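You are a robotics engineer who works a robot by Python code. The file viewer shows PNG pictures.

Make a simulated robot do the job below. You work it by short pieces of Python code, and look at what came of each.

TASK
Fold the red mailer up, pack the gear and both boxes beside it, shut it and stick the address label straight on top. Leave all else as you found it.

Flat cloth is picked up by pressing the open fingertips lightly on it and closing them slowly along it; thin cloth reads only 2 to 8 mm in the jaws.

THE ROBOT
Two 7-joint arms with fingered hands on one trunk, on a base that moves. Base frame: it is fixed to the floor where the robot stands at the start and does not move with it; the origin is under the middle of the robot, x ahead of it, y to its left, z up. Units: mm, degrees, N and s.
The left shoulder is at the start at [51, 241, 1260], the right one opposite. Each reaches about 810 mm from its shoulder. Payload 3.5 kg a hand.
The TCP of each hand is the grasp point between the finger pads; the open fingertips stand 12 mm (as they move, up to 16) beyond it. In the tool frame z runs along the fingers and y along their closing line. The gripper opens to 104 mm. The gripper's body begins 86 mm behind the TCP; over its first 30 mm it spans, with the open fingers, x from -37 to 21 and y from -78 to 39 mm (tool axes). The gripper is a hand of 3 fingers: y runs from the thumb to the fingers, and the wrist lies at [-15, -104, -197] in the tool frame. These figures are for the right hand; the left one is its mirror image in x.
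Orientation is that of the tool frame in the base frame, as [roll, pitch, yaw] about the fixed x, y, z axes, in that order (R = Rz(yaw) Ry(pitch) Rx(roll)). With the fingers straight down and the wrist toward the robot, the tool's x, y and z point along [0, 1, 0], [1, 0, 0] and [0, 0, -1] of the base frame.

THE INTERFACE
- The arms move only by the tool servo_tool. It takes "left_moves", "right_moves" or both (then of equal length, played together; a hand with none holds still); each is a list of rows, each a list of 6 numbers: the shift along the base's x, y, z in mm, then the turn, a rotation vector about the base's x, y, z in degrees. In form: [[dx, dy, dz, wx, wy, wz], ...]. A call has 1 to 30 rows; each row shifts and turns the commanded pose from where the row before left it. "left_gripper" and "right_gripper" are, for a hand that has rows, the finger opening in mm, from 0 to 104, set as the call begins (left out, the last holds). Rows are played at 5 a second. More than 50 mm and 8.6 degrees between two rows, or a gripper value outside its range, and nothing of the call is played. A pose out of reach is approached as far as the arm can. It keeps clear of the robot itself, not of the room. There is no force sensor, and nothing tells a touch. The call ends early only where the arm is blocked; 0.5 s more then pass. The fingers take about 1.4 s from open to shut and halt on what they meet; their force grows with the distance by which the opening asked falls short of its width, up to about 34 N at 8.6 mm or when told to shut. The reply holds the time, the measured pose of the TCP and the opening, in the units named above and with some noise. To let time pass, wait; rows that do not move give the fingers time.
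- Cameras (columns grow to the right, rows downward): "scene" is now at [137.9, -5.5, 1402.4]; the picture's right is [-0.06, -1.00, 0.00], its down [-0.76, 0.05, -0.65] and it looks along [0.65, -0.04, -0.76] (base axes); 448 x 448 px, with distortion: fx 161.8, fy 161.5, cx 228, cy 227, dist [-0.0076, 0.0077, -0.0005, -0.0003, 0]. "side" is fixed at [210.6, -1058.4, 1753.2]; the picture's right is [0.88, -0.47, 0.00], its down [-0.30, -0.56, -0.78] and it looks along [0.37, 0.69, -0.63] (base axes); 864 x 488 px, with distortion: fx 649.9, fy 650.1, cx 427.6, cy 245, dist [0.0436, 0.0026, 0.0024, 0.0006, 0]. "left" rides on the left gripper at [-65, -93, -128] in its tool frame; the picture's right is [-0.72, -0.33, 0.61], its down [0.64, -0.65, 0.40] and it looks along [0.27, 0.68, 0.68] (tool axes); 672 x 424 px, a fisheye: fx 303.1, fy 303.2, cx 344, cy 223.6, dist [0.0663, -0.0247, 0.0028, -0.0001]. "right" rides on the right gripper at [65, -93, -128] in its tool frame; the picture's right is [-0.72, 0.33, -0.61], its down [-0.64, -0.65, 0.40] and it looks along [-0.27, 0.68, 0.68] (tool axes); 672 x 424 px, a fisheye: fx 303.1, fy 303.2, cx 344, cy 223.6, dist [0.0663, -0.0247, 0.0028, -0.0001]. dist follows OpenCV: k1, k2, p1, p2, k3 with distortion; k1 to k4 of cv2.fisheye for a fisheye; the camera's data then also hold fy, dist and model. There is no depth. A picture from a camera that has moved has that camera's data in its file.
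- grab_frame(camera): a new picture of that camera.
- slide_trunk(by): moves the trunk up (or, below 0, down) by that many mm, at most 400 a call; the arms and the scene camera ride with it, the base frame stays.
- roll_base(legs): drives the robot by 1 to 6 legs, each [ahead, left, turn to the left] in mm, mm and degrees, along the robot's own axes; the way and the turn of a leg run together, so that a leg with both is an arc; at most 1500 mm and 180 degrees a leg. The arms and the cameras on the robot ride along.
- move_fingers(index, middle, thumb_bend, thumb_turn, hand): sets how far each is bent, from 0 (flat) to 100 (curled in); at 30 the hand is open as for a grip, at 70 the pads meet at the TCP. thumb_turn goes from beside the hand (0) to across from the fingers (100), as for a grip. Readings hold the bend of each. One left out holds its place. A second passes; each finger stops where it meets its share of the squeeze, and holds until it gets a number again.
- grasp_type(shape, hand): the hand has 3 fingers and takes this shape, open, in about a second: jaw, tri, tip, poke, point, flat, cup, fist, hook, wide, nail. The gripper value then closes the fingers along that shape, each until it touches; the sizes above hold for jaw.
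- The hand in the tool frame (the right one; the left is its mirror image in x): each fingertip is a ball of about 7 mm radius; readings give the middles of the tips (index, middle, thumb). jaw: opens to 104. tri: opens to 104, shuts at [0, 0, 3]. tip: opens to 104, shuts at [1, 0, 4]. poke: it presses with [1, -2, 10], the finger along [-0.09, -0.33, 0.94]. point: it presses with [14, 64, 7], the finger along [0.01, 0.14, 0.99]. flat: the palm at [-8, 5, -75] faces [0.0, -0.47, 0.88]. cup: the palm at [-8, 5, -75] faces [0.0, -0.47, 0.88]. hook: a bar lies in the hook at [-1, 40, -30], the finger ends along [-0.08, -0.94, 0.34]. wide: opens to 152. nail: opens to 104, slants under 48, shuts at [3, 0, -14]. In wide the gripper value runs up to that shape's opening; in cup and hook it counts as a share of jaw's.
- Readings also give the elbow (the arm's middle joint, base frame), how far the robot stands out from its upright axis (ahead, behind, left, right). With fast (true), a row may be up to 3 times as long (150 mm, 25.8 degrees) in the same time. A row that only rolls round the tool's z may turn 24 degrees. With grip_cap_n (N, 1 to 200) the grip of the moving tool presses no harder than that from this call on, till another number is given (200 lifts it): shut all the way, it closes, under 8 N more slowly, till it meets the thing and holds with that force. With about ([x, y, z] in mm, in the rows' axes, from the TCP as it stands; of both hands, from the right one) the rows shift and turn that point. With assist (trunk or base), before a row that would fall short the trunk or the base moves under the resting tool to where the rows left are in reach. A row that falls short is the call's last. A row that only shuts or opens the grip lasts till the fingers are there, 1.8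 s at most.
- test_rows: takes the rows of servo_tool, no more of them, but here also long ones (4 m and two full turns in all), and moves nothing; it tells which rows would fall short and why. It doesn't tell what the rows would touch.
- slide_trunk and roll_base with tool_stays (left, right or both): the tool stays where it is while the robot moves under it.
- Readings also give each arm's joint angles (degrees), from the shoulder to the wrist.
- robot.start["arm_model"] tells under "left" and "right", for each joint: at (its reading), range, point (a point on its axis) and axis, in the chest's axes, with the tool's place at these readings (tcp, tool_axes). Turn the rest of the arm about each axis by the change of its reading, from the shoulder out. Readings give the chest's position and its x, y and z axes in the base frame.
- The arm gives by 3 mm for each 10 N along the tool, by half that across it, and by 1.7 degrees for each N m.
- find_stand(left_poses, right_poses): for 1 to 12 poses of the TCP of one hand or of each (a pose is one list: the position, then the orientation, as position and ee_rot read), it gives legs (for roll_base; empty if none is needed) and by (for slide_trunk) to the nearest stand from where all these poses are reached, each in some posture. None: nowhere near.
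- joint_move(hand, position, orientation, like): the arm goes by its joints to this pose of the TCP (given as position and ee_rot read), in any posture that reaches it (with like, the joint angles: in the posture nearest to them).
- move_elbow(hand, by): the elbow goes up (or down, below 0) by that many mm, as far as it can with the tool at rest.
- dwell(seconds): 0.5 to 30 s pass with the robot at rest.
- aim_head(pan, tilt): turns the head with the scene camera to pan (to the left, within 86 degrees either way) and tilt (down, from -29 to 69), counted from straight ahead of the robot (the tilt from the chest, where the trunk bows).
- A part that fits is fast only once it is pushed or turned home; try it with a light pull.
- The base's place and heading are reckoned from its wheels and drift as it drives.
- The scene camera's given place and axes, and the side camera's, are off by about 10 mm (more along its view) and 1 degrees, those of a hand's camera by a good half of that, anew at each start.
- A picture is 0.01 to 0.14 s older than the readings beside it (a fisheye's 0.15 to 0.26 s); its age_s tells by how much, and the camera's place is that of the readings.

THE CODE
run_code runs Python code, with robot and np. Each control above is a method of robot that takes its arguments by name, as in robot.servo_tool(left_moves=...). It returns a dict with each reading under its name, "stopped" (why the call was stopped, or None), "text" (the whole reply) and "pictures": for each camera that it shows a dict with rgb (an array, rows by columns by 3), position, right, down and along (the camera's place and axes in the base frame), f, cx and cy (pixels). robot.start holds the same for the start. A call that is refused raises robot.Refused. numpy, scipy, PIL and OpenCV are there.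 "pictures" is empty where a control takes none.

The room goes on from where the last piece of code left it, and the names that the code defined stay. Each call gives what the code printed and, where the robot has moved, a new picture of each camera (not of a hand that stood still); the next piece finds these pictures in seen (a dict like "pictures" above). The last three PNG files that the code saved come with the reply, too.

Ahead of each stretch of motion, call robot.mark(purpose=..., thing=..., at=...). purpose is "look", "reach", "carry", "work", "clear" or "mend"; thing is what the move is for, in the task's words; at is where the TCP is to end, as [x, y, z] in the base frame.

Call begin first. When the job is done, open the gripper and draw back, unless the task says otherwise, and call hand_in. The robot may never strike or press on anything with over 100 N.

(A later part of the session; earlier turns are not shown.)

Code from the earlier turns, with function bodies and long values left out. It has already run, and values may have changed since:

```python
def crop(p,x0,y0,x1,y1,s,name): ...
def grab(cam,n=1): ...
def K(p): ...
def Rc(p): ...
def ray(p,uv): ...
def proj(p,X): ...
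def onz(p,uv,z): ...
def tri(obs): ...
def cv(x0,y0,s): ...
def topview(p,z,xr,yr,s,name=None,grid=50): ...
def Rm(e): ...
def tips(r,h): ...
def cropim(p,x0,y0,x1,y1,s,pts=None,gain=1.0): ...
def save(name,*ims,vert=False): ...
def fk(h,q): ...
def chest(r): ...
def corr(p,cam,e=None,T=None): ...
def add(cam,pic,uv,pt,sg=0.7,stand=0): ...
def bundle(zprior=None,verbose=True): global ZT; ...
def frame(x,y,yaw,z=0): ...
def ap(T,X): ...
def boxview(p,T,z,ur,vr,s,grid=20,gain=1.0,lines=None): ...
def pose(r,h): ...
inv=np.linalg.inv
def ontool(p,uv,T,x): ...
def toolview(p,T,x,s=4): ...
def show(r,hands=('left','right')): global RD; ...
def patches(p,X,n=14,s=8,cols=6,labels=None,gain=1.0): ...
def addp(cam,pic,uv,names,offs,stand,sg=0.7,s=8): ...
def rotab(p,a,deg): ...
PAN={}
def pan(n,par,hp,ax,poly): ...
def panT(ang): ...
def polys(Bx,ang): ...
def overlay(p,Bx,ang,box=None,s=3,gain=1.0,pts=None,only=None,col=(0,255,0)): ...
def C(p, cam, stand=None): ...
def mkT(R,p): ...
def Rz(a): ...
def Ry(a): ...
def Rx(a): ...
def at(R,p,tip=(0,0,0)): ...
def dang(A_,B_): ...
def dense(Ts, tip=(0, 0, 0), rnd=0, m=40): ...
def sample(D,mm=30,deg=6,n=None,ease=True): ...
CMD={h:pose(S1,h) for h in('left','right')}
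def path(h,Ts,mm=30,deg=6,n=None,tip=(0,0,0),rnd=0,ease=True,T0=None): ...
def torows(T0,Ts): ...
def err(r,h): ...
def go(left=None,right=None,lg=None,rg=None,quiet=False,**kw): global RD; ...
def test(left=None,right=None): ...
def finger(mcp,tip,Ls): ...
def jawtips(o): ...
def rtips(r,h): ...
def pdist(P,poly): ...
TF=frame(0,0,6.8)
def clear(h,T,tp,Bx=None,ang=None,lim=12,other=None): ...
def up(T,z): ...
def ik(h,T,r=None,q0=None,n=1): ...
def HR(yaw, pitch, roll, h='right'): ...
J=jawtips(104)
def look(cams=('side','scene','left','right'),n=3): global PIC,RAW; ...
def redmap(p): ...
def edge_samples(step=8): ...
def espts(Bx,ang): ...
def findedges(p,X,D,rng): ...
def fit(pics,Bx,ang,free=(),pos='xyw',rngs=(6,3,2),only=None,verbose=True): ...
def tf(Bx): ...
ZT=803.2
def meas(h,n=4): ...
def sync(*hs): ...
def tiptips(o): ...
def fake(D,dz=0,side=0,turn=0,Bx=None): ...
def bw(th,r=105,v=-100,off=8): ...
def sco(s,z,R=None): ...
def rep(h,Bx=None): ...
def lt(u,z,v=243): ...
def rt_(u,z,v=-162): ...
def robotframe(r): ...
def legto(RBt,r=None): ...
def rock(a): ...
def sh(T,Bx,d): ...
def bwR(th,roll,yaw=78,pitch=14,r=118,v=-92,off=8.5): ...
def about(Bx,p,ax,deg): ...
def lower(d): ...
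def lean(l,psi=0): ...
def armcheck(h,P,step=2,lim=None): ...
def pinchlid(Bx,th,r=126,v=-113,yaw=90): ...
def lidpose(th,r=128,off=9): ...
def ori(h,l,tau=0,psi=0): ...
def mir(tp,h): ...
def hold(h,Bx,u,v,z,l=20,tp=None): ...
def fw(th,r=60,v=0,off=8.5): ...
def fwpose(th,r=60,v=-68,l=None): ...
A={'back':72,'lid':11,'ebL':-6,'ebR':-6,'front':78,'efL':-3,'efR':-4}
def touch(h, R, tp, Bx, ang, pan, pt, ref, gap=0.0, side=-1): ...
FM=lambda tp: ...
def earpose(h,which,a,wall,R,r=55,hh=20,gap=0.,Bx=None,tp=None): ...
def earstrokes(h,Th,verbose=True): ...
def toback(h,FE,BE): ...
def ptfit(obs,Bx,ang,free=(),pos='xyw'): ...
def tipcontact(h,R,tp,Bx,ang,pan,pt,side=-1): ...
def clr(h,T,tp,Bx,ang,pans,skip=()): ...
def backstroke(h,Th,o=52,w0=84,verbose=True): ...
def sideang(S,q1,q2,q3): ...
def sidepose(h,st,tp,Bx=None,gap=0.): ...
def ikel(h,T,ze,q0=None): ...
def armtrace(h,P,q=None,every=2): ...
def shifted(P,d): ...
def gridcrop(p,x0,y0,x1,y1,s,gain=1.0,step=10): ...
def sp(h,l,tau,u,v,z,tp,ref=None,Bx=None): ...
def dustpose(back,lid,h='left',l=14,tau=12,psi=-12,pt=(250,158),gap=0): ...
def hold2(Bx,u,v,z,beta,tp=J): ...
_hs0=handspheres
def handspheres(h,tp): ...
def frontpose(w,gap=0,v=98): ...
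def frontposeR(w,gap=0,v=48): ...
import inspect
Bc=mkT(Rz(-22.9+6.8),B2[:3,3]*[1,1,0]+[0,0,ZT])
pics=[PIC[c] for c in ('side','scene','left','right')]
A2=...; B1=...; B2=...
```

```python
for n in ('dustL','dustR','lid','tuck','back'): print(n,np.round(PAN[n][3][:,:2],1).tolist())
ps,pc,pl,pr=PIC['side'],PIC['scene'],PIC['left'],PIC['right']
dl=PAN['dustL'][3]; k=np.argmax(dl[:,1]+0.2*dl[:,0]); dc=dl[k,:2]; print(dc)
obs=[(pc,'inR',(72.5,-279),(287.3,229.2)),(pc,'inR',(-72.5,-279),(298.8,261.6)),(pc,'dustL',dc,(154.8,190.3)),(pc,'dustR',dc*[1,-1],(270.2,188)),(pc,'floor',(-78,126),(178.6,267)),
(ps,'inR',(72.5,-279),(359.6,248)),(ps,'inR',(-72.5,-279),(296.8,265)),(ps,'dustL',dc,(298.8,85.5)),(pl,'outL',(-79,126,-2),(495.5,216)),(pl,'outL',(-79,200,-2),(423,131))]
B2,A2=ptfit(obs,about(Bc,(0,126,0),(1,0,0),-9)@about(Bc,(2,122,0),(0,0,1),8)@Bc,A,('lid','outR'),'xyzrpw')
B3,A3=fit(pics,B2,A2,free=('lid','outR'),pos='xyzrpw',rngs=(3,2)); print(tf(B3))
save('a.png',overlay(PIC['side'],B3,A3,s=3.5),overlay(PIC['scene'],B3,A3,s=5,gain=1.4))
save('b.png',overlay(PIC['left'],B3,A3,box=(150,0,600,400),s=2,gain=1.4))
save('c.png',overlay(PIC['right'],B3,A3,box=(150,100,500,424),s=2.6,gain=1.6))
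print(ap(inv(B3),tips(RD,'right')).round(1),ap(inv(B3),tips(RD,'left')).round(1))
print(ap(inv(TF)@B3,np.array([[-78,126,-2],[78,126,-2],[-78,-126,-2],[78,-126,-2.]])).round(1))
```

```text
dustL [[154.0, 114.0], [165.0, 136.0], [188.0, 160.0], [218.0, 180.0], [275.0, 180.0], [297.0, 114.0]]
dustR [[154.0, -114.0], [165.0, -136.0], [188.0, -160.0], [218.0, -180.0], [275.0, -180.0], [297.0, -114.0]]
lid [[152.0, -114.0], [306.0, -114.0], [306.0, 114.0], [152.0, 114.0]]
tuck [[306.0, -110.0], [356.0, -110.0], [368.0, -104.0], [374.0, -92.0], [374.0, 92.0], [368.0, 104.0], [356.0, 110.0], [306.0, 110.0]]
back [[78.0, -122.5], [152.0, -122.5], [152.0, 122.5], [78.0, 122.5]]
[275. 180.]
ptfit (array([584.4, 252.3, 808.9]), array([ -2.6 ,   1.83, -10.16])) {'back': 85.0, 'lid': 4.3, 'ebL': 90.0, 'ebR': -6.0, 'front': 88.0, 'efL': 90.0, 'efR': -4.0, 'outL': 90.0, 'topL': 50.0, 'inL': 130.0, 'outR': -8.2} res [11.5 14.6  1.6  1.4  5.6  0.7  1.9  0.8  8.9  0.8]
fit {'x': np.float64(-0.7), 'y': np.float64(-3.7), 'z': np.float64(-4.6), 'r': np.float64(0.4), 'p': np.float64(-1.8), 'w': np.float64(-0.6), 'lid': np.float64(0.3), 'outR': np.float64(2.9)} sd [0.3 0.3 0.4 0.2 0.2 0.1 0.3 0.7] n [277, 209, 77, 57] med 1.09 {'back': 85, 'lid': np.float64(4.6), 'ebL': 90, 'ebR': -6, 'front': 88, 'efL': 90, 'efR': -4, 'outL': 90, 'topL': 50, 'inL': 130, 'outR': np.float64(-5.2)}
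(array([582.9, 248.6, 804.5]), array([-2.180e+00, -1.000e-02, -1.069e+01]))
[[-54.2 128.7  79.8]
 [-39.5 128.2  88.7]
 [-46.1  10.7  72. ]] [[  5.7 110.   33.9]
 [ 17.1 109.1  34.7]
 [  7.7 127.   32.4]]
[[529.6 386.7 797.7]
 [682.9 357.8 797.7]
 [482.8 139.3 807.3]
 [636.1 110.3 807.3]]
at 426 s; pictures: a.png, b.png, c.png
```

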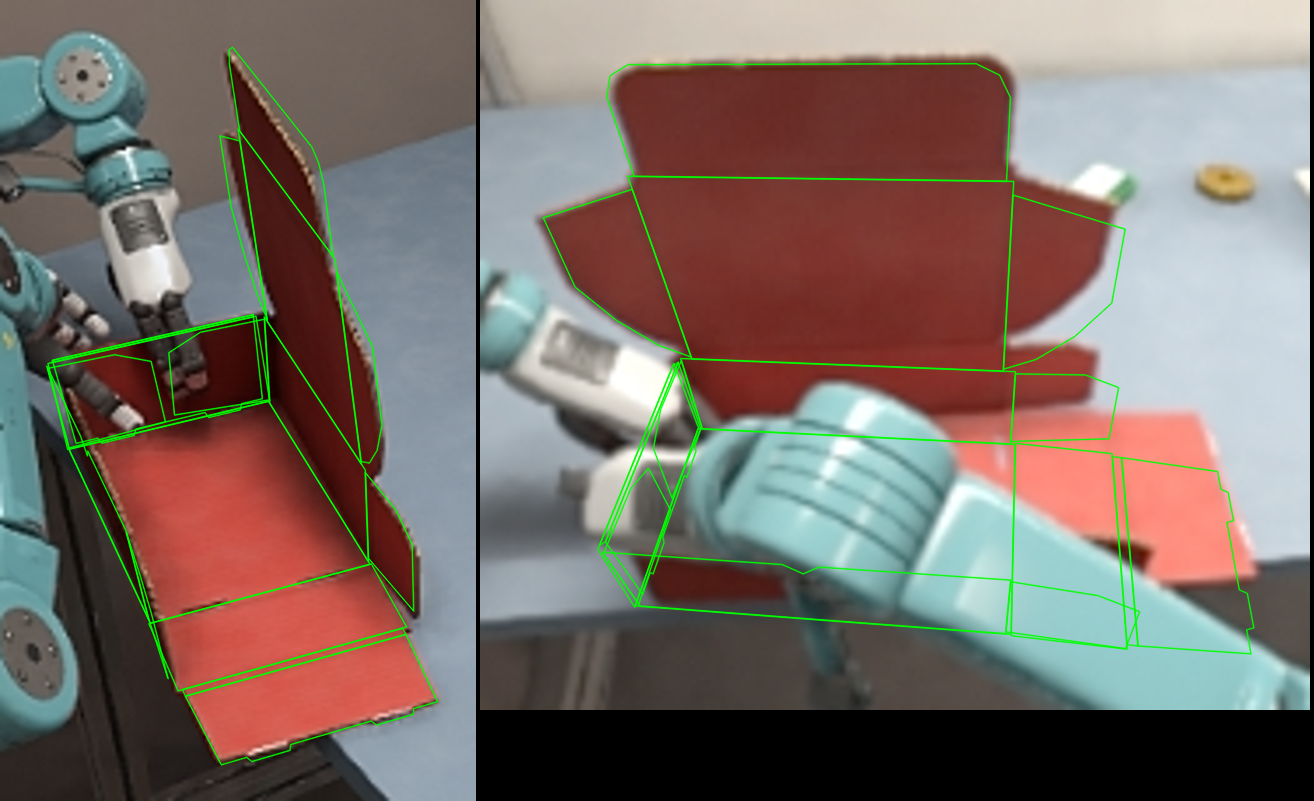

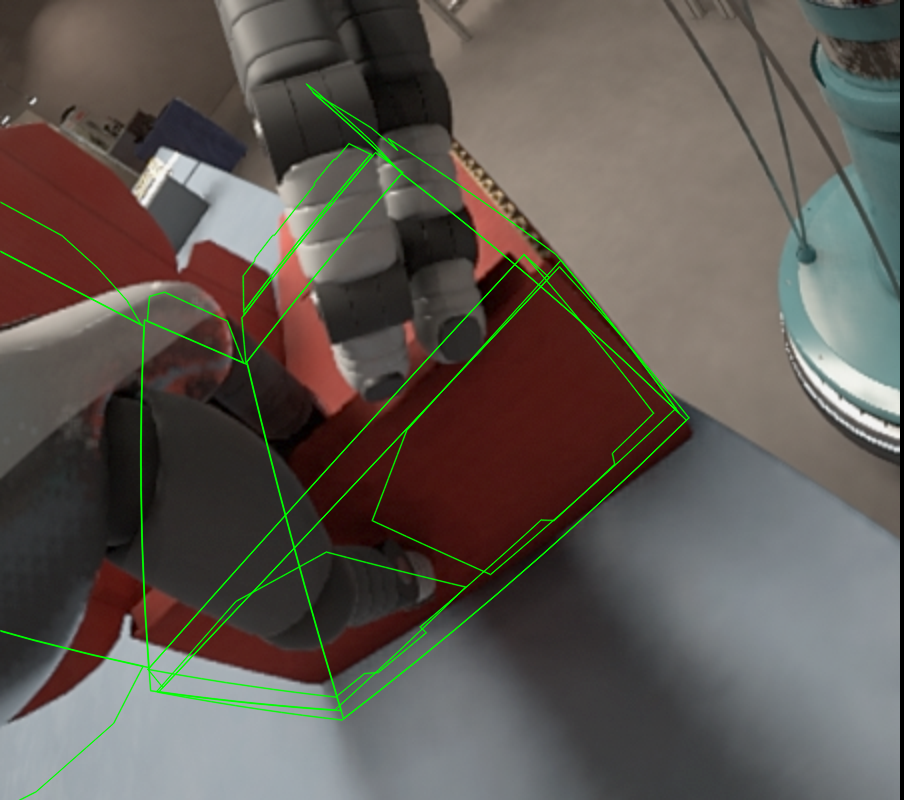

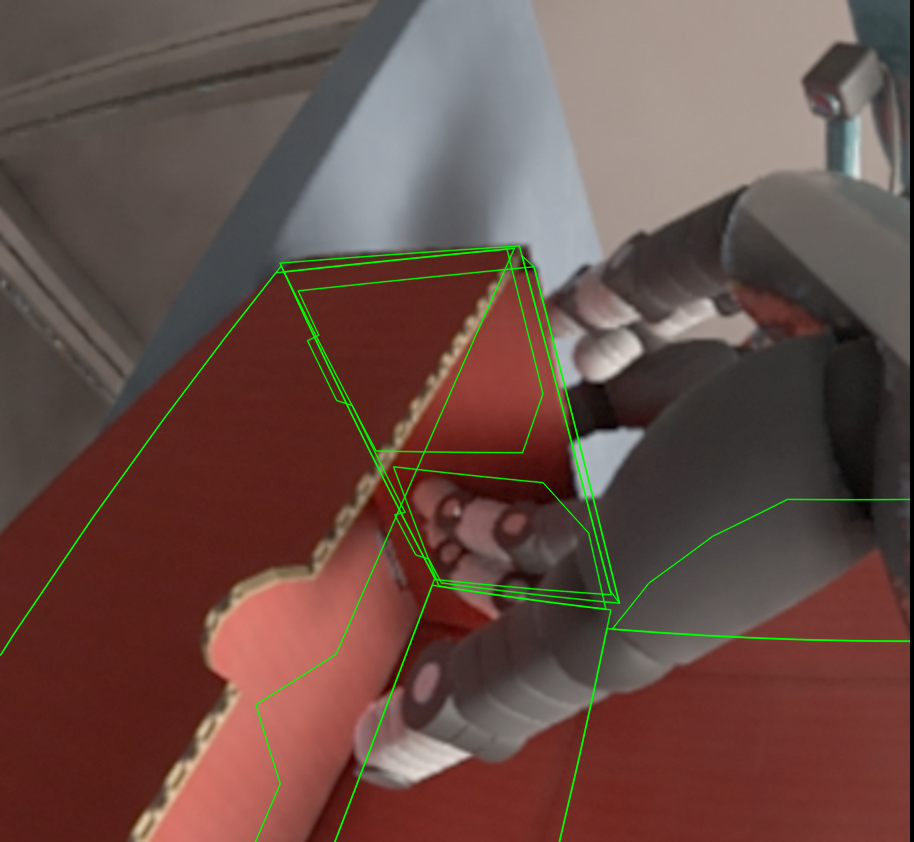

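```python
for a,b in (((287.3,229.2),(359.6,248)),((298.8,261.6),(296.8,265)),((154.8,190.3),(298.8,85.5))):
    X,e=tri([(pc,a),(ps,b)]); print(ap(inv(TF),X[None]).round(1),np.round(e,1))
old=PIC
look()
save('a.png',gridcrop(PIC['scene'],145,145,315,285,5,gain=1.4),gridcrop(PIC['side'],235,55,375,275,3.2,gain=1.4))
save('b.png',cropim(PIC['left'],150,0,600,400,1.5,gain=1.4),cropim(PIC['right'],150,100,500,424,1.8,gain=1.5))
```

```text
[[622.1 -33.8 810.7]] [22.6 22.6]
[[475.9 -20.7 822.7]] [23.4 23.4]
[[708.8 424.6 988.6]] [1.3 1.3]
at 426 s; pictures: a.png, b.png
```

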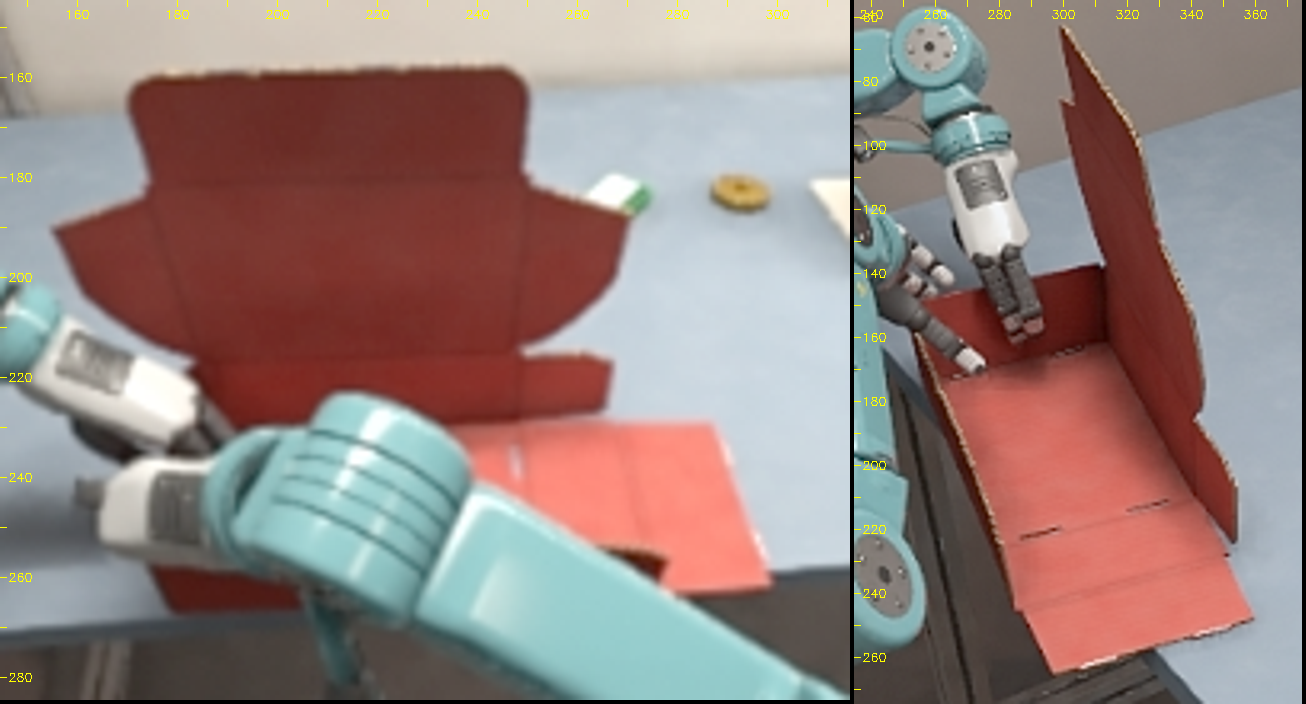

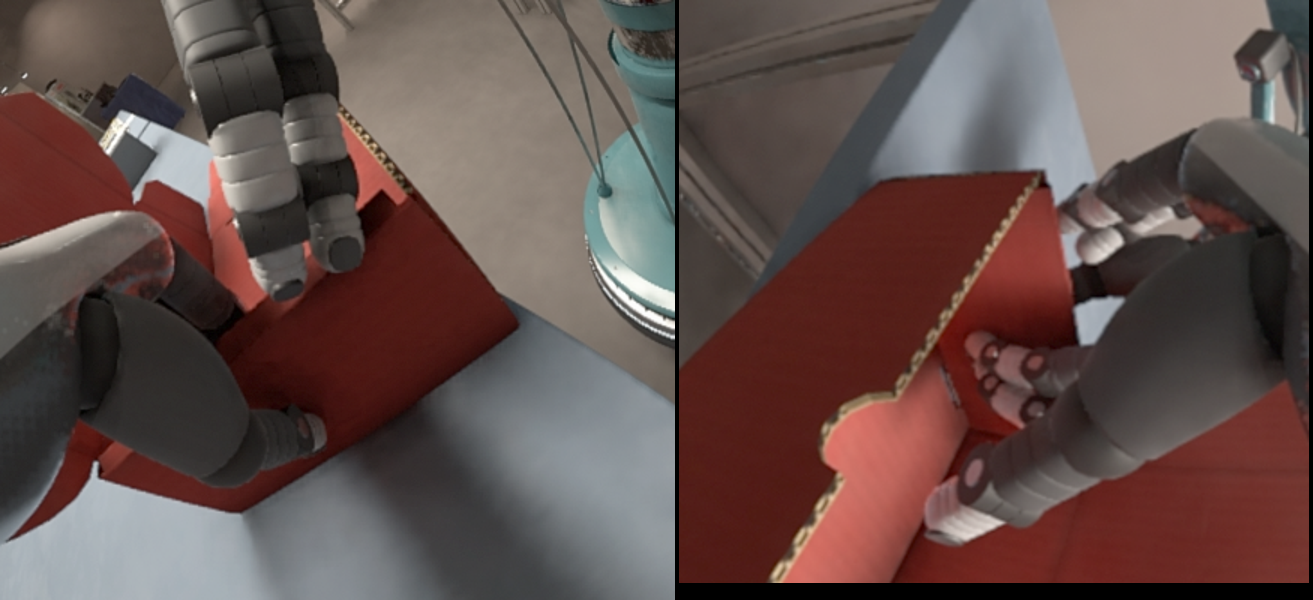

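```python
print({c:RAW[c].get('age_s') for c in RAW})
r=robot.dwell(seconds=1.0); show(r); print(r['left_fingertips'],r['right_fingertips'])
look()
save('a.png',gridcrop(PIC['scene'],145,145,315,285,5,gain=1.4),gridcrop(PIC['side'],235,55,395,275,3.2,gain=1.4))
save('b.png',cropim(PIC['left'],150,0,600,400,1.5,gain=1.4),cropim(PIC['right'],150,100,500,424,1.8,gain=1.5))
```

```text
{'side': 0.097, 'scene': 0.027, 'left': 0.218, 'right': 0.193}
t 427.1 stopped None base [48.6, 226.6, 5.5] chest [108.1, 235.6, 1172.4]
  left [563.4, 436.1, 835.7] [175.1, -5.5, -5.0] open 9.2 jaw bend [69.0, 71.0, 68.0, 100.0] q [55.1, 30.3, -40.8, 75.9, 87.3, -83.0, -76.2] elb [301.8, 634.7, 997.5]
  right [505.0, 392.2, 878.9] [176.3, 34.9, 176.0] open 103.7 jaw bend [30.0, 30.0, 30.0, 97.0] q [41.4, -0.6, -57.3, 105.4, 12.5, -72.5, -26.2] elb [323.0, 42.1, 920.6]
[[-2.1, 11.4, 2.6], [11.1, 7.9, 0.5], [-5.0, -7.1, 1.9]] [[5.8, 58.9, 3.1], [-11.4, 58.8, 4.1], [0.0, -59.5, 2.2]]
at 427 s; pictures: scene, side, a.png, b.png
```

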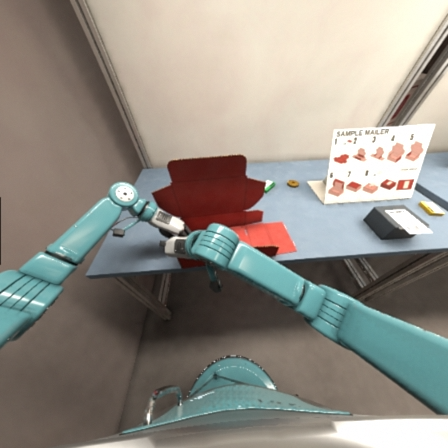

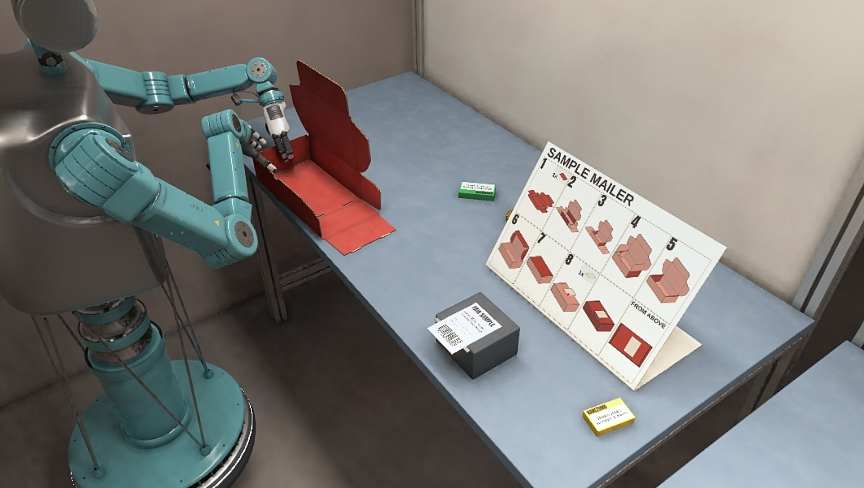

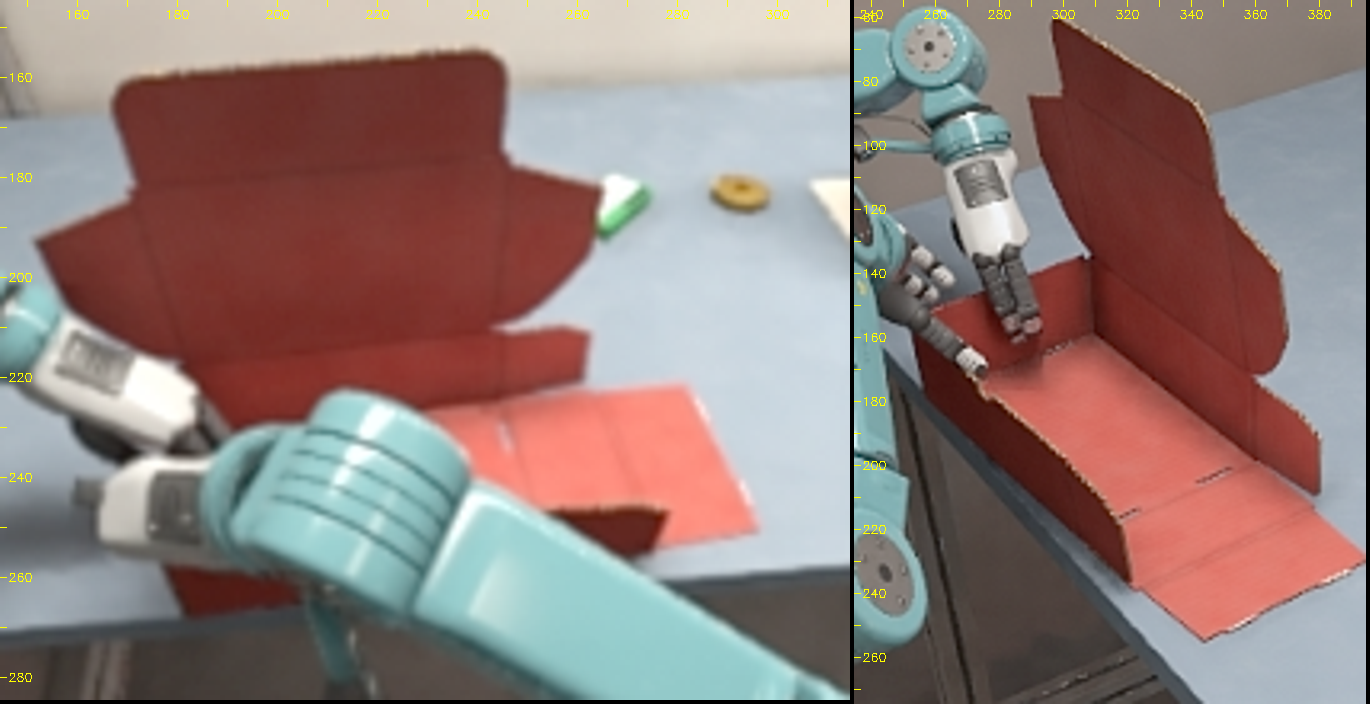

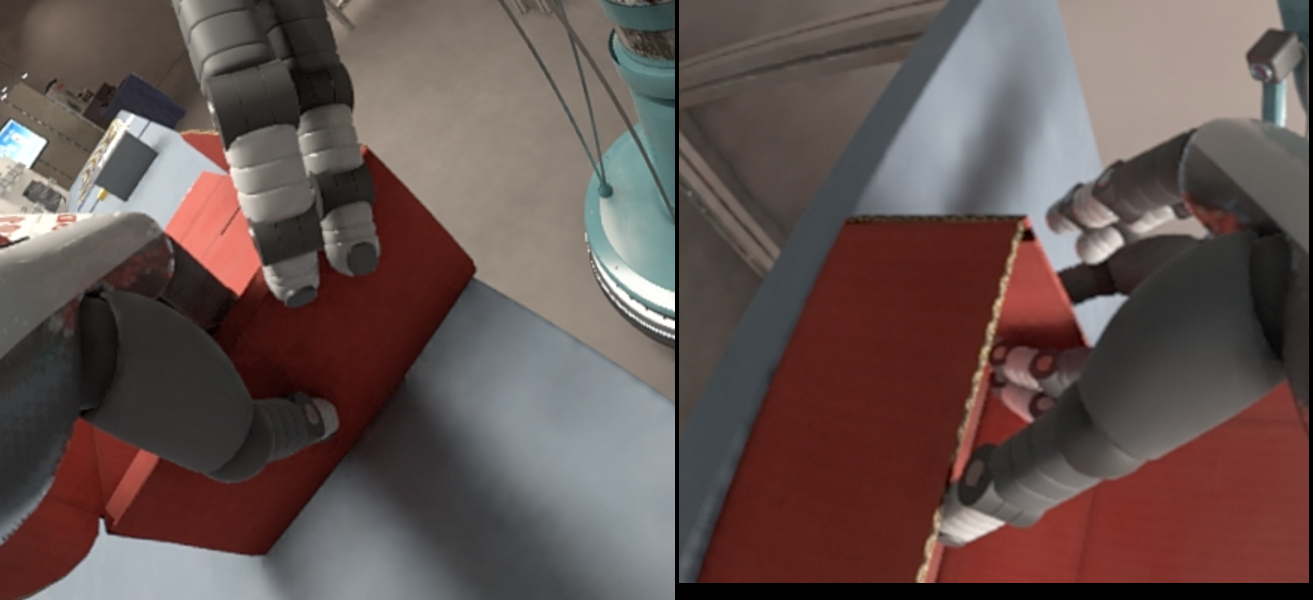

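```python
pics=[PIC[c] for c in ('side','scene','left','right')]
B1=about(Bc,(2,122,0),(0,0,1),26)@Bc
ps,pc,pl,pr=pics
obs=[(pc,'inR',(72.5,-279),(282,221.8)),(pc,'inR',(-72.5,-279),(296.3,250.8)),(pc,'dustL',dc,(151.3,192.8)),(ps,'inR',(-72.5,-279),(343.5,254.5)),(ps,'dustL',dc,(289,84.5))]
B2,A2=ptfit(obs,B1,A,('lid',),'xyw')
B3,A3=fit(pics,B2,A2,free=('lid','outR'),pos='xyzrpw',rngs=(4,3,2)); print(tf(B3))
save('a.png',overlay(PIC['side'],B3,A3,s=3.5),overlay(PIC['scene'],B3,A3,s=5,gain=1.4))
save('b.png',overlay(PIC['left'],B3,A3,box=(150,0,600,400),s=2,gain=1.4))
save('c.png',overlay(PIC['right'],B3,A3,box=(150,100,500,424),s=2.6,gain=1.6))
print(ap(inv(B3),tips(RD,'right')).round(1),ap(inv(B3),tips(RD,'left')).round(1))
print(ap(inv(TF)@B3,np.array([[-78,126,-2],[78,126,-2],[-78,-126,-2],[78,-126,-2.]])).round(1))
```

```text
ptfit (array([613.7, 240.9, 803.2]), array([0.  , 0.  , 3.46])) {'back': 85.0, 'lid': 7.2, 'ebL': 90.0, 'ebR': -6.0, 'front': 88.0, 'efL': 90.0, 'efR': -4.0, 'outL': 90.0, 'topL': 50.0, 'inL': 130.0} res [0.7 0.7 0.6 0.9 0.5]
fit {'x': np.float64(0.2), 'y': np.float64(0.6), 'z': np.float64(0.0), 'r': np.float64(0.4), 'p': np.float64(-0.2), 'w': np.float64(0.3), 'lid': np.float64(0.4), 'outR': np.float64(1.0)} sd [0.3 0.2 0.3 0.2 0.2 0.1 0.2 0.5] n [325, 261, 116, 77] med 0.52 {'back': 85, 'lid': np.float64(7.6), 'ebL': 90, 'ebR': -6, 'front': 88, 'efL': 90, 'efR': -4, 'outL': 90, 'topL': 50, 'inL': 130, 'outR': np.float64(1.0)}
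(array([613.9, 241.5, 803.2]), array([ 0.41, -0.22,  3.76]))
[[-50.  151.2  72. ]
 [-35.7 147.5  81. ]
 [-71.4  34.6  70.7]] [[  0.5 114.3  29.8]
 [ 14.  114.4  32.8]
 [  2.8 132.9  28.5]]
[[527.8 362.1 801.8]
 [683.5 372.4 802.4]
 [544.3 110.7 800. ]
 [700.  120.9 800.6]]
at 427 s; pictures: a.png, b.png, c.png
```

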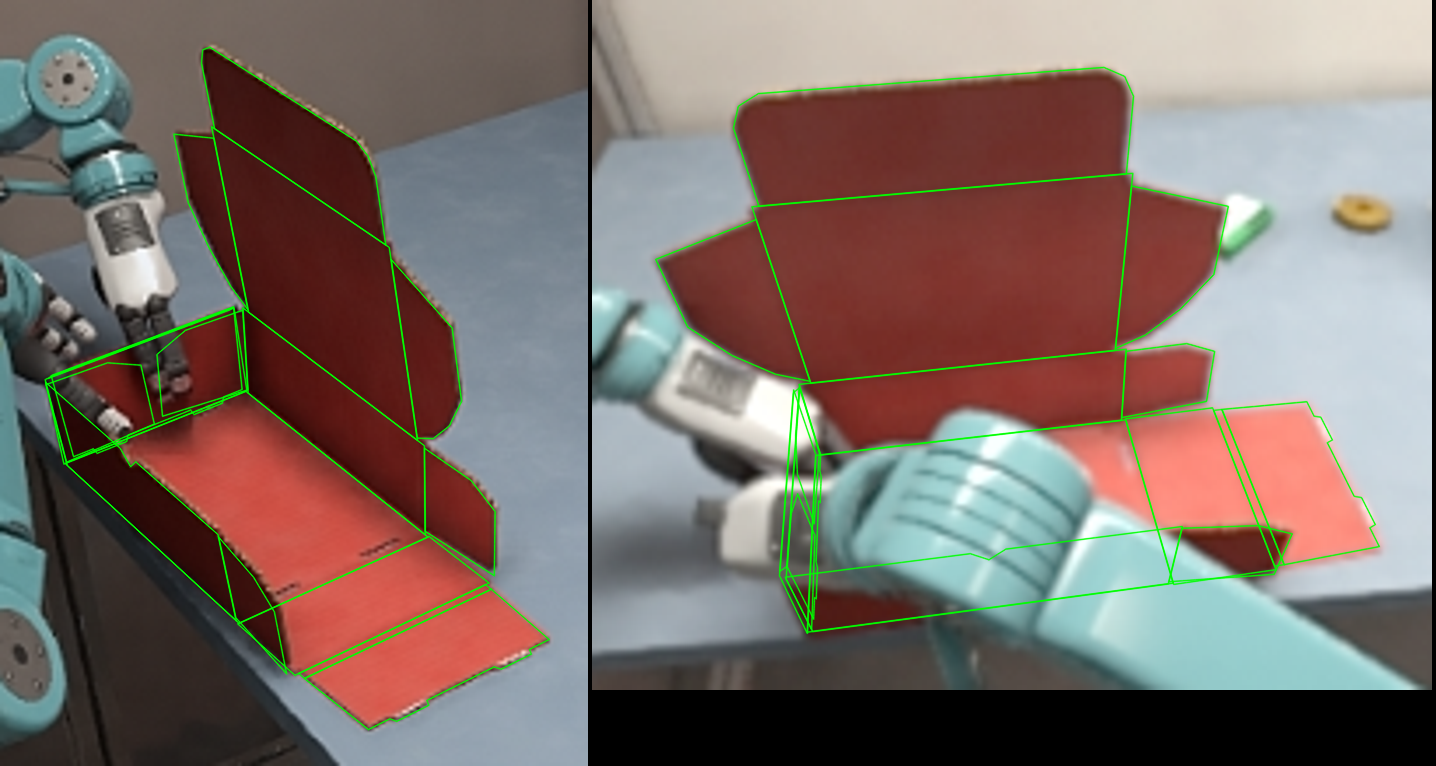

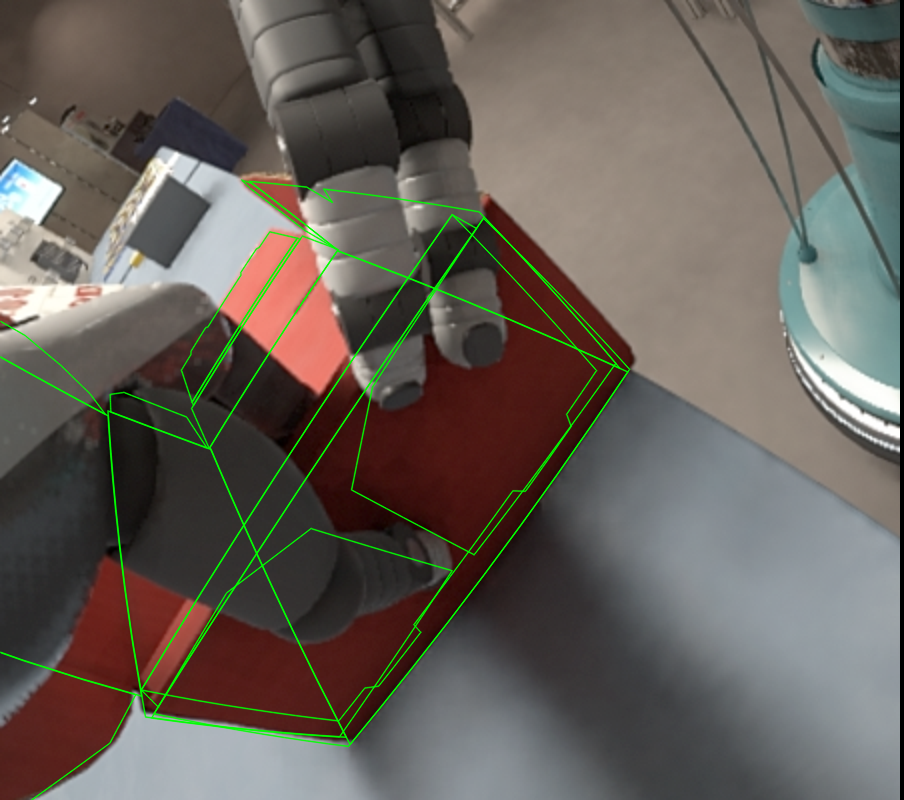

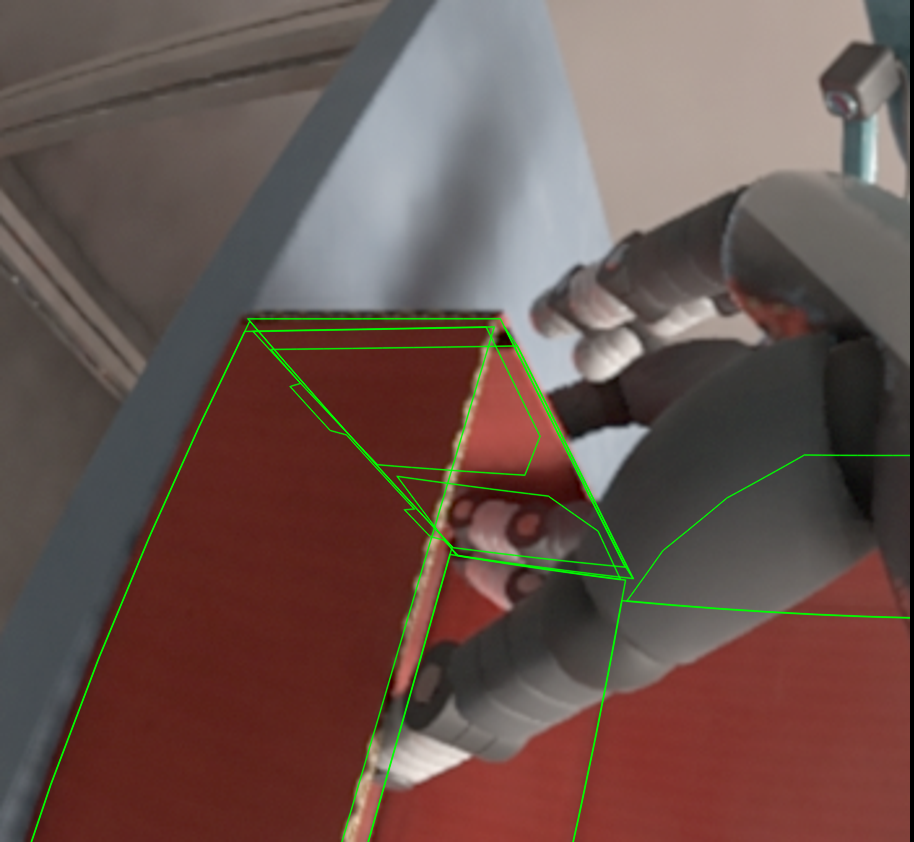

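```python
Bc=mkT(Rz(3.8+6.8),B3[:3,3]*[1,1,0]+[0,0,ZT]); A['lid']=7.6
TLb=inv(Bc)@CMD['left']; tpL=np.array(RD['left_fingertips'],float)
Bt=about(Bc,(3,122,0),(0,0,1),-16)@Bc; print(tf(Bt))
JF=np.array([[12,98,-24],[-13,106,-19],[41,0,-60.]])
for l in (5,15,25):
  for psi in (0,-10,-20):
    T=Bt@at(ori('right',l,31,psi),(-64,121,84),(12,84,-36))
    print(l,psi,ap(inv(Bt)@T,JF).round().tolist(),clear('right',T,JF,Bt,A,lim=12,other=(Bt@TLb,tpL)),ik('right',T)[0].round(),round(ik('right',T)[1],1))
```

```text
(array([580.1, 244.8, 803.2]), array([  0. ,   0. , -12.2]))
5 0 [[-64.0, 139.0, 81.0], [-39.0, 149.0, 83.0], [-91.0, 37.0, 59.0]] {'front': (-10, 'thumb2'), 'efL': (3, 'index2'), 'outL': (1, 'index3'), 'topL': (-4, 'index2'), 'inL': (-4, 'index2'), 'hand': (-13, 'middle1/index1')} [ 29.   1. -33.  86.  63. -55. -60.] 0.0
5 -10 [[-61.0, 139.0, 81.0], [-34.0, 144.0, 83.0], [-105.0, 43.0, 59.0]] {'front': (-15, 'thumb1'), 'efL': (3, 'index2'), 'outL': (1, 'index3'), 'topL': (-4, 'index2'), 'inL': (-4, 'index2'), 'efR': (0, 'wrist'), 'hand': (-11, 'middle2/index1')} [ 28.   8. -44.  95.  50. -41. -38.] 0.0
5 -20 [[-58.0, 138.0, 81.0], [-31.0, 138.0, 83.0], [-118.0, 51.0, 59.0]] {'front': (-5, 'flange'), 'efL': (3, 'index2'), 'outL': (1, 'index3'), 'topL': (-4, 'index2'), 'inL': (-4, 'index2'), 'hand': (-9, 'middle2/index1')} [ 22.   7. -45. 102.  29. -39. -20.] 0.0
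15 0 [[-63.0, 139.0, 81.0], [-39.0, 149.0, 87.0], [-86.0, 37.0, 55.0]] {'front': (-8, 'thumb3'), 'efL': (3, 'index2'), 'outL': (1, 'index3'), 'topL': (-4, 'index2'), 'inL': (-4, 'index2'), 'efR': (12, 'wrist'), 'hand': (-13, 'middle2/index1')} [ 31.   4. -38.  89.  62. -48. -64.] 0.0
15 -10 [[-60.0, 139.0, 81.0], [-35.0, 144.0, 87.0], [-100.0, 42.0, 55.0]] {'front': (-13, 'thumb1'), 'efL': (3, 'index2'), 'outL': (1, 'index3'), 'topL': (-4, 'index2'), 'inL': (-4, 'index2'), 'efR': (5, 'wrist'), 'hand': (-10, 'middle2/index1')} [ 31.  12. -50.  97.  43. -35. -35.] 0.0
15 -20 [[-57.0, 138.0, 81.0], [-31.0, 138.0, 87.0], [-114.0, 49.0, 55.0]] {'front': (-5, 'thumb1'), 'efL': (3, 'index2'), 'outL': (1, 'index3'), 'topL': (-4, 'index2'), 'inL': (-4, 'index2'), 'hand': (-9, 'middle2/index1')} [ 23.   8. -47. 103.  20. -38. -21.] 0.0
25 0 [[-63.0, 139.0, 81.0], [-40.0, 149.0, 92.0], [-81.0, 37.0, 51.0]] {'front': (-8, 'thumb3'), 'efL': (3, 'index2'), 'outL': (1, 'index3'), 'topL': (-4, 'index2'), 'inL': (-4, 'index2'), 'efR': (10, 'wrist'), 'hand': (-11, 'middle2/index1')} [ 33.   9. -45.  91.  60. -40. -65.] 0.0
25 -10 [[-60.0, 139.0, 81.0], [-36.0, 144.0, 92.0], [-95.0, 41.0, 51.0]] {'front': (-10, 'thumb2'), 'efL': (3, 'index2'), 'outL': (1, 'index3'), 'topL': (-4, 'index2'), 'inL': (-4, 'index2'), 'efR': (9, 'wrist'), 'hand': (-9, 'middle2/index1')} [ 34.  14. -55.  99.  34. -31. -32.] 0.0
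25 -20 [[-57.0, 138.0, 81.0], [-32.0, 139.0, 92.0], [-109.0, 47.0, 51.0]] {'front': (-6, 'thumb1'), 'efL': (3, 'index2'), 'outL': (1, 'index3'), 'topL': (-4, 'index2'), 'inL': (-4, 'index2'), 'hand': (-9, 'middle2/index1')} [ 23.   8. -49. 104.  12. -37. -22.] 0.0
at 427 s; pictures: none, as the robot has not moved
```

```python
Rf=ori('right',32,-6,0); KN=np.array([12,18,-14.])
Hb=at(Rf,(-84,106,118),KN)
TRb0=inv(Bc)@CMD['right']
W1=mkT(TRb0[:3,:3],TRb0[:3,3]+[-2,-3,17])
n=14
rel=sample(dense([TRb0,W1,Hb],J[0],5),30,6,n)
ks=np.r_[0,0,0,np.cumsum([.5,1,1,1,1,1,1,1,1,1,.5])/10.]
BPn=[about(Bc,(3,122,0),(0,0,1),-16*k)@Bc for k in ks]
PL=[B@TLb for B in BPn]; PR=[B@r for B,r in zip(BPn,rel)]
for i,(B,a,b) in enumerate(zip(BPn,PL,PR)):
    print(i,tf(B)[1][2],ap(inv(B)@b,J).round().tolist(),clear('right',b,J,B,A,lim=10,other=(a,tpL)))
Tp=Bt@at(Rf,(-64,121,70),KN)
armcheck('left',PL); armcheck('right',PR+[Tp])
test(left=PL,right=PR+[Tp])
```

```text
0 3.8 [[-52.0, 150.0, 79.0], [-38.0, 148.0, 88.0], [-73.0, 35.0, 76.0]] {'front': (-1, 'thumb3'), 'hand': (5, 'middle2/palm')}
1 3.8 [[-53.0, 149.0, 84.0], [-39.0, 147.0, 94.0], [-74.0, 33.0, 82.0]] {'front': (2, 'thumb3'), 'hand': (2, 'middle3/palm')}
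2 3.8 [[-53.0, 148.0, 90.0], [-39.0, 146.0, 99.0], [-74.0, 32.0, 88.0]] {'front': (7, 'thumb3'), 'hand': (-1, 'middle3/palm')}
3 3.0 [[-55.0, 147.0, 93.0], [-41.0, 145.0, 102.0], [-74.0, 31.0, 93.0]] {'hand': (-1, 'middle3/palm')}
4 1.4 [[-56.0, 147.0, 94.0], [-42.0, 145.0, 103.0], [-74.0, 31.0, 95.0]] {'hand': (-1, 'middle3/palm')}
5 -0.2 [[-58.0, 147.0, 95.0], [-43.0, 145.0, 104.0], [-73.0, 30.0, 98.0]] {'hand': (0, 'middle3/palm')}
6 -1.8 [[-59.0, 147.0, 96.0], [-44.0, 145.0, 105.0], [-73.0, 30.0, 101.0]] {'hand': (1, 'middle3/palm')}
7 -3.4 [[-60.0, 146.0, 97.0], [-46.0, 145.0, 106.0], [-72.0, 29.0, 103.0]] {'hand': (1, 'middle3/palm')}
8 -5.0 [[-62.0, 146.0, 98.0], [-47.0, 145.0, 107.0], [-72.0, 29.0, 106.0]] {'hand': (2, 'middle3/palm')}
9 -6.6 [[-63.0, 146.0, 99.0], [-48.0, 145.0, 108.0], [-71.0, 29.0, 108.0]] {'hand': (3, 'middle3/palm')}
10 -8.2 [[-64.0, 145.0, 100.0], [-49.0, 145.0, 109.0], [-71.0, 28.0, 111.0]] {'hand': (3, 'middle3/palm')}
11 -9.8 [[-65.0, 145.0, 101.0], [-51.0, 145.0, 110.0], [-70.0, 28.0, 113.0]] {'hand': (4, 'middle3/palm')}
12 -11.4 [[-67.0, 145.0, 102.0], [-52.0, 145.0, 111.0], [-70.0, 28.0, 116.0]] {'hand': (5, 'middle3/palm')}
13 -12.2 [[-67.0, 144.0, 103.0], [-53.0, 145.0, 111.0], [-69.0, 28.0, 117.0]] {'hand': (6, 'middle3/palm')}
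left elbow l 565.0 592.0 elbow z min 997.0 f there 374.0 wrist l 474.0 485.0 z min 1023.0 ik err 0.0 q [ 61.  25. -44.  63.  90. -93. -93.]
right elbow l 4.0 56.0 elbow z min 924.0 f there 325.0 wrist l 230.0 293.0 z min 1049.0 ik err 0.0 q [ 46. -11. -59.  92.   8. -80. -21.]
left every row is in reach
left fingertips at the last pose, as now bent (base frame): [[559.0, 425.0, 833.0], [572.0, 423.0, 836.0], [563.0, 443.0, 832.0]]
right every row is in reach
right fingertips at the last pose, as now bent (base frame): [[515.0, 475.0, 858.0], [530.0, 474.0, 866.0], [502.0, 359.0, 872.0]]
at 427 s; pictures: scene, side
```

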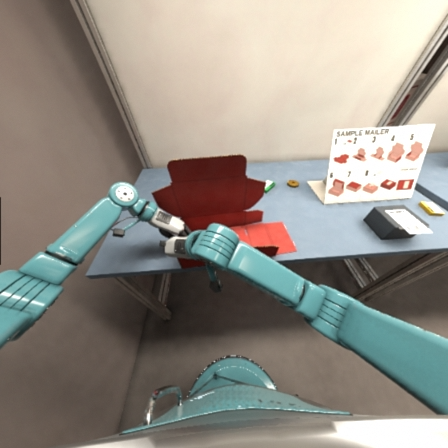

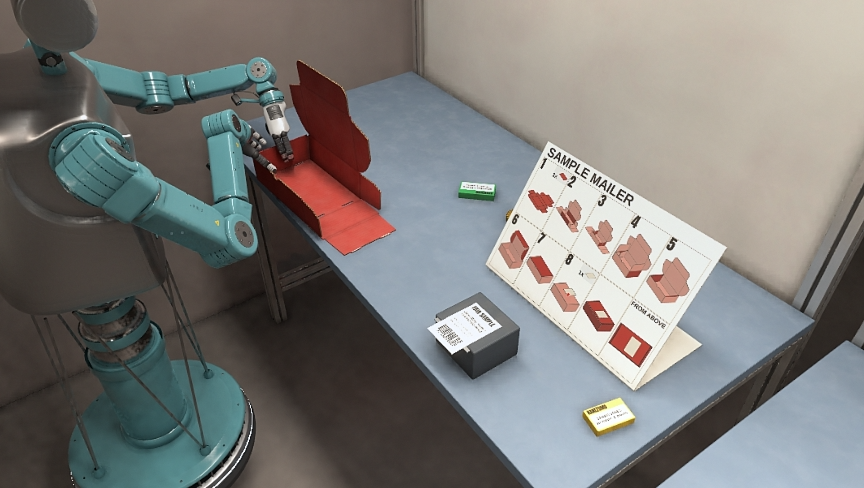

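```python
robot.mark(purpose='mend',thing='red mailer (left wall top, press anew)',at=[float(x) for x in PR[-1][:3,3]])
r=go(left=PL,right=PR)
r=robot.grasp_type(shape='fist',hand='right'); show(r); print(r['left_fingertips'],r['right_fingertips'])
look(); pics=[PIC[c] for c in ('side','scene','left','right')]
B3,A3=fit(pics,Bt,A,free=('lid',),pos='xyzrpw',rngs=(6,4,3,2)); print(tf(B3))
save('a.png',overlay(PIC['side'],B3,A3,s=3.5),overlay(PIC['scene'],B3,A3,s=5,gain=1.4))
save('b.png',overlay(PIC['left'],B3,A3,box=(150,0,600,400),s=2,gain=1.4))
save('c.png',overlay(PIC['right'],B3,A3,box=(150,100,500,424),s=2.6,gain=1.6))
```

```text
t 430.3 stopped None base [48.6, 226.6, 5.5] chest [108.2, 235.5, 1172.5]
  left [564.2, 433.6, 836.0] [175.0, -5.5, -20.9] open 9.3 jaw bend [70.0, 70.0, 68.0, 100.0] q [61.5, 25.0, -44.0, 63.2, 90.1, -93.2, -92.9] elb [332.3, 608.7, 1016.9]
  right [490.5, 403.3, 916.9] [-173.8, 32.0, 174.8] open 100.2 jaw bend [30.0, 30.0, 12.0, 97.0] q [61.4, -4.2, -69.9, 101.6, 20.8, -86.5, -4.6] elb [388.4, 69.0, 995.6]
  err left [-0.2 -0.9  0.8] [ 0.2  0.5 -0.2]
  err right [ 2.5 -1.1 -0.4] [-0.2  0.   0.1]
t 431.9 stopped None base [48.6, 226.5, 5.5] chest [107.5, 235.6, 1172.6]
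  left [564.1, 435.3, 836.5] [175.1, -5.4, -20.9] open 9.1 jaw bend [71.0, 68.0, 67.0, 100.0] q [61.6, 25.0, -44.0, 63.1, 90.1, -93.3, -93.0] elb [332.3, 608.7, 1016.9]
  right [490.3, 403.9, 917.1] [-174.0, 31.9, 174.6] open 0.0 fist bend [99.0, 98.0, 86.0, 67.0] q [61.4, -4.2, -69.8, 101.7, 20.8, -86.4, -4.7] elb [388.4, 69.0, 995.6]
[[-2.5, 6.4, 1.3], [10.1, 11.2, 2.3], [7.5, -9.2, 1.4]] [[5.9, -5.9, -56.9], [-10.2, -7.9, -54.0], [21.5, 21.2, -20.3]]
fit {'x': np.float64(1.7), 'y': np.float64(-1.1), 'z': np.float64(3.4), 'r': np.float64(-0.6), 'p': np.float64(3.9), 'w': np.float64(-4.2), 'lid': np.float64(10.1)} sd [0.6 0.4 0.5 0.2 0.4 0.2 0.5] n [145, 178, 36, 29] med 0.92 {'back': 85, 'lid': np.float64(17.7), 'ebL': 90, 'ebR': -6, 'front': 88, 'efL': 90, 'efR': -4, 'outL': 90, 'topL': 50, 'inL': 130}
(array([581.6, 243.4, 806.6]), array([ -0.71,   3.83, -16.41]))
at 432 s; pictures: scene, right, left, side, a.png, b.png, c.png
```

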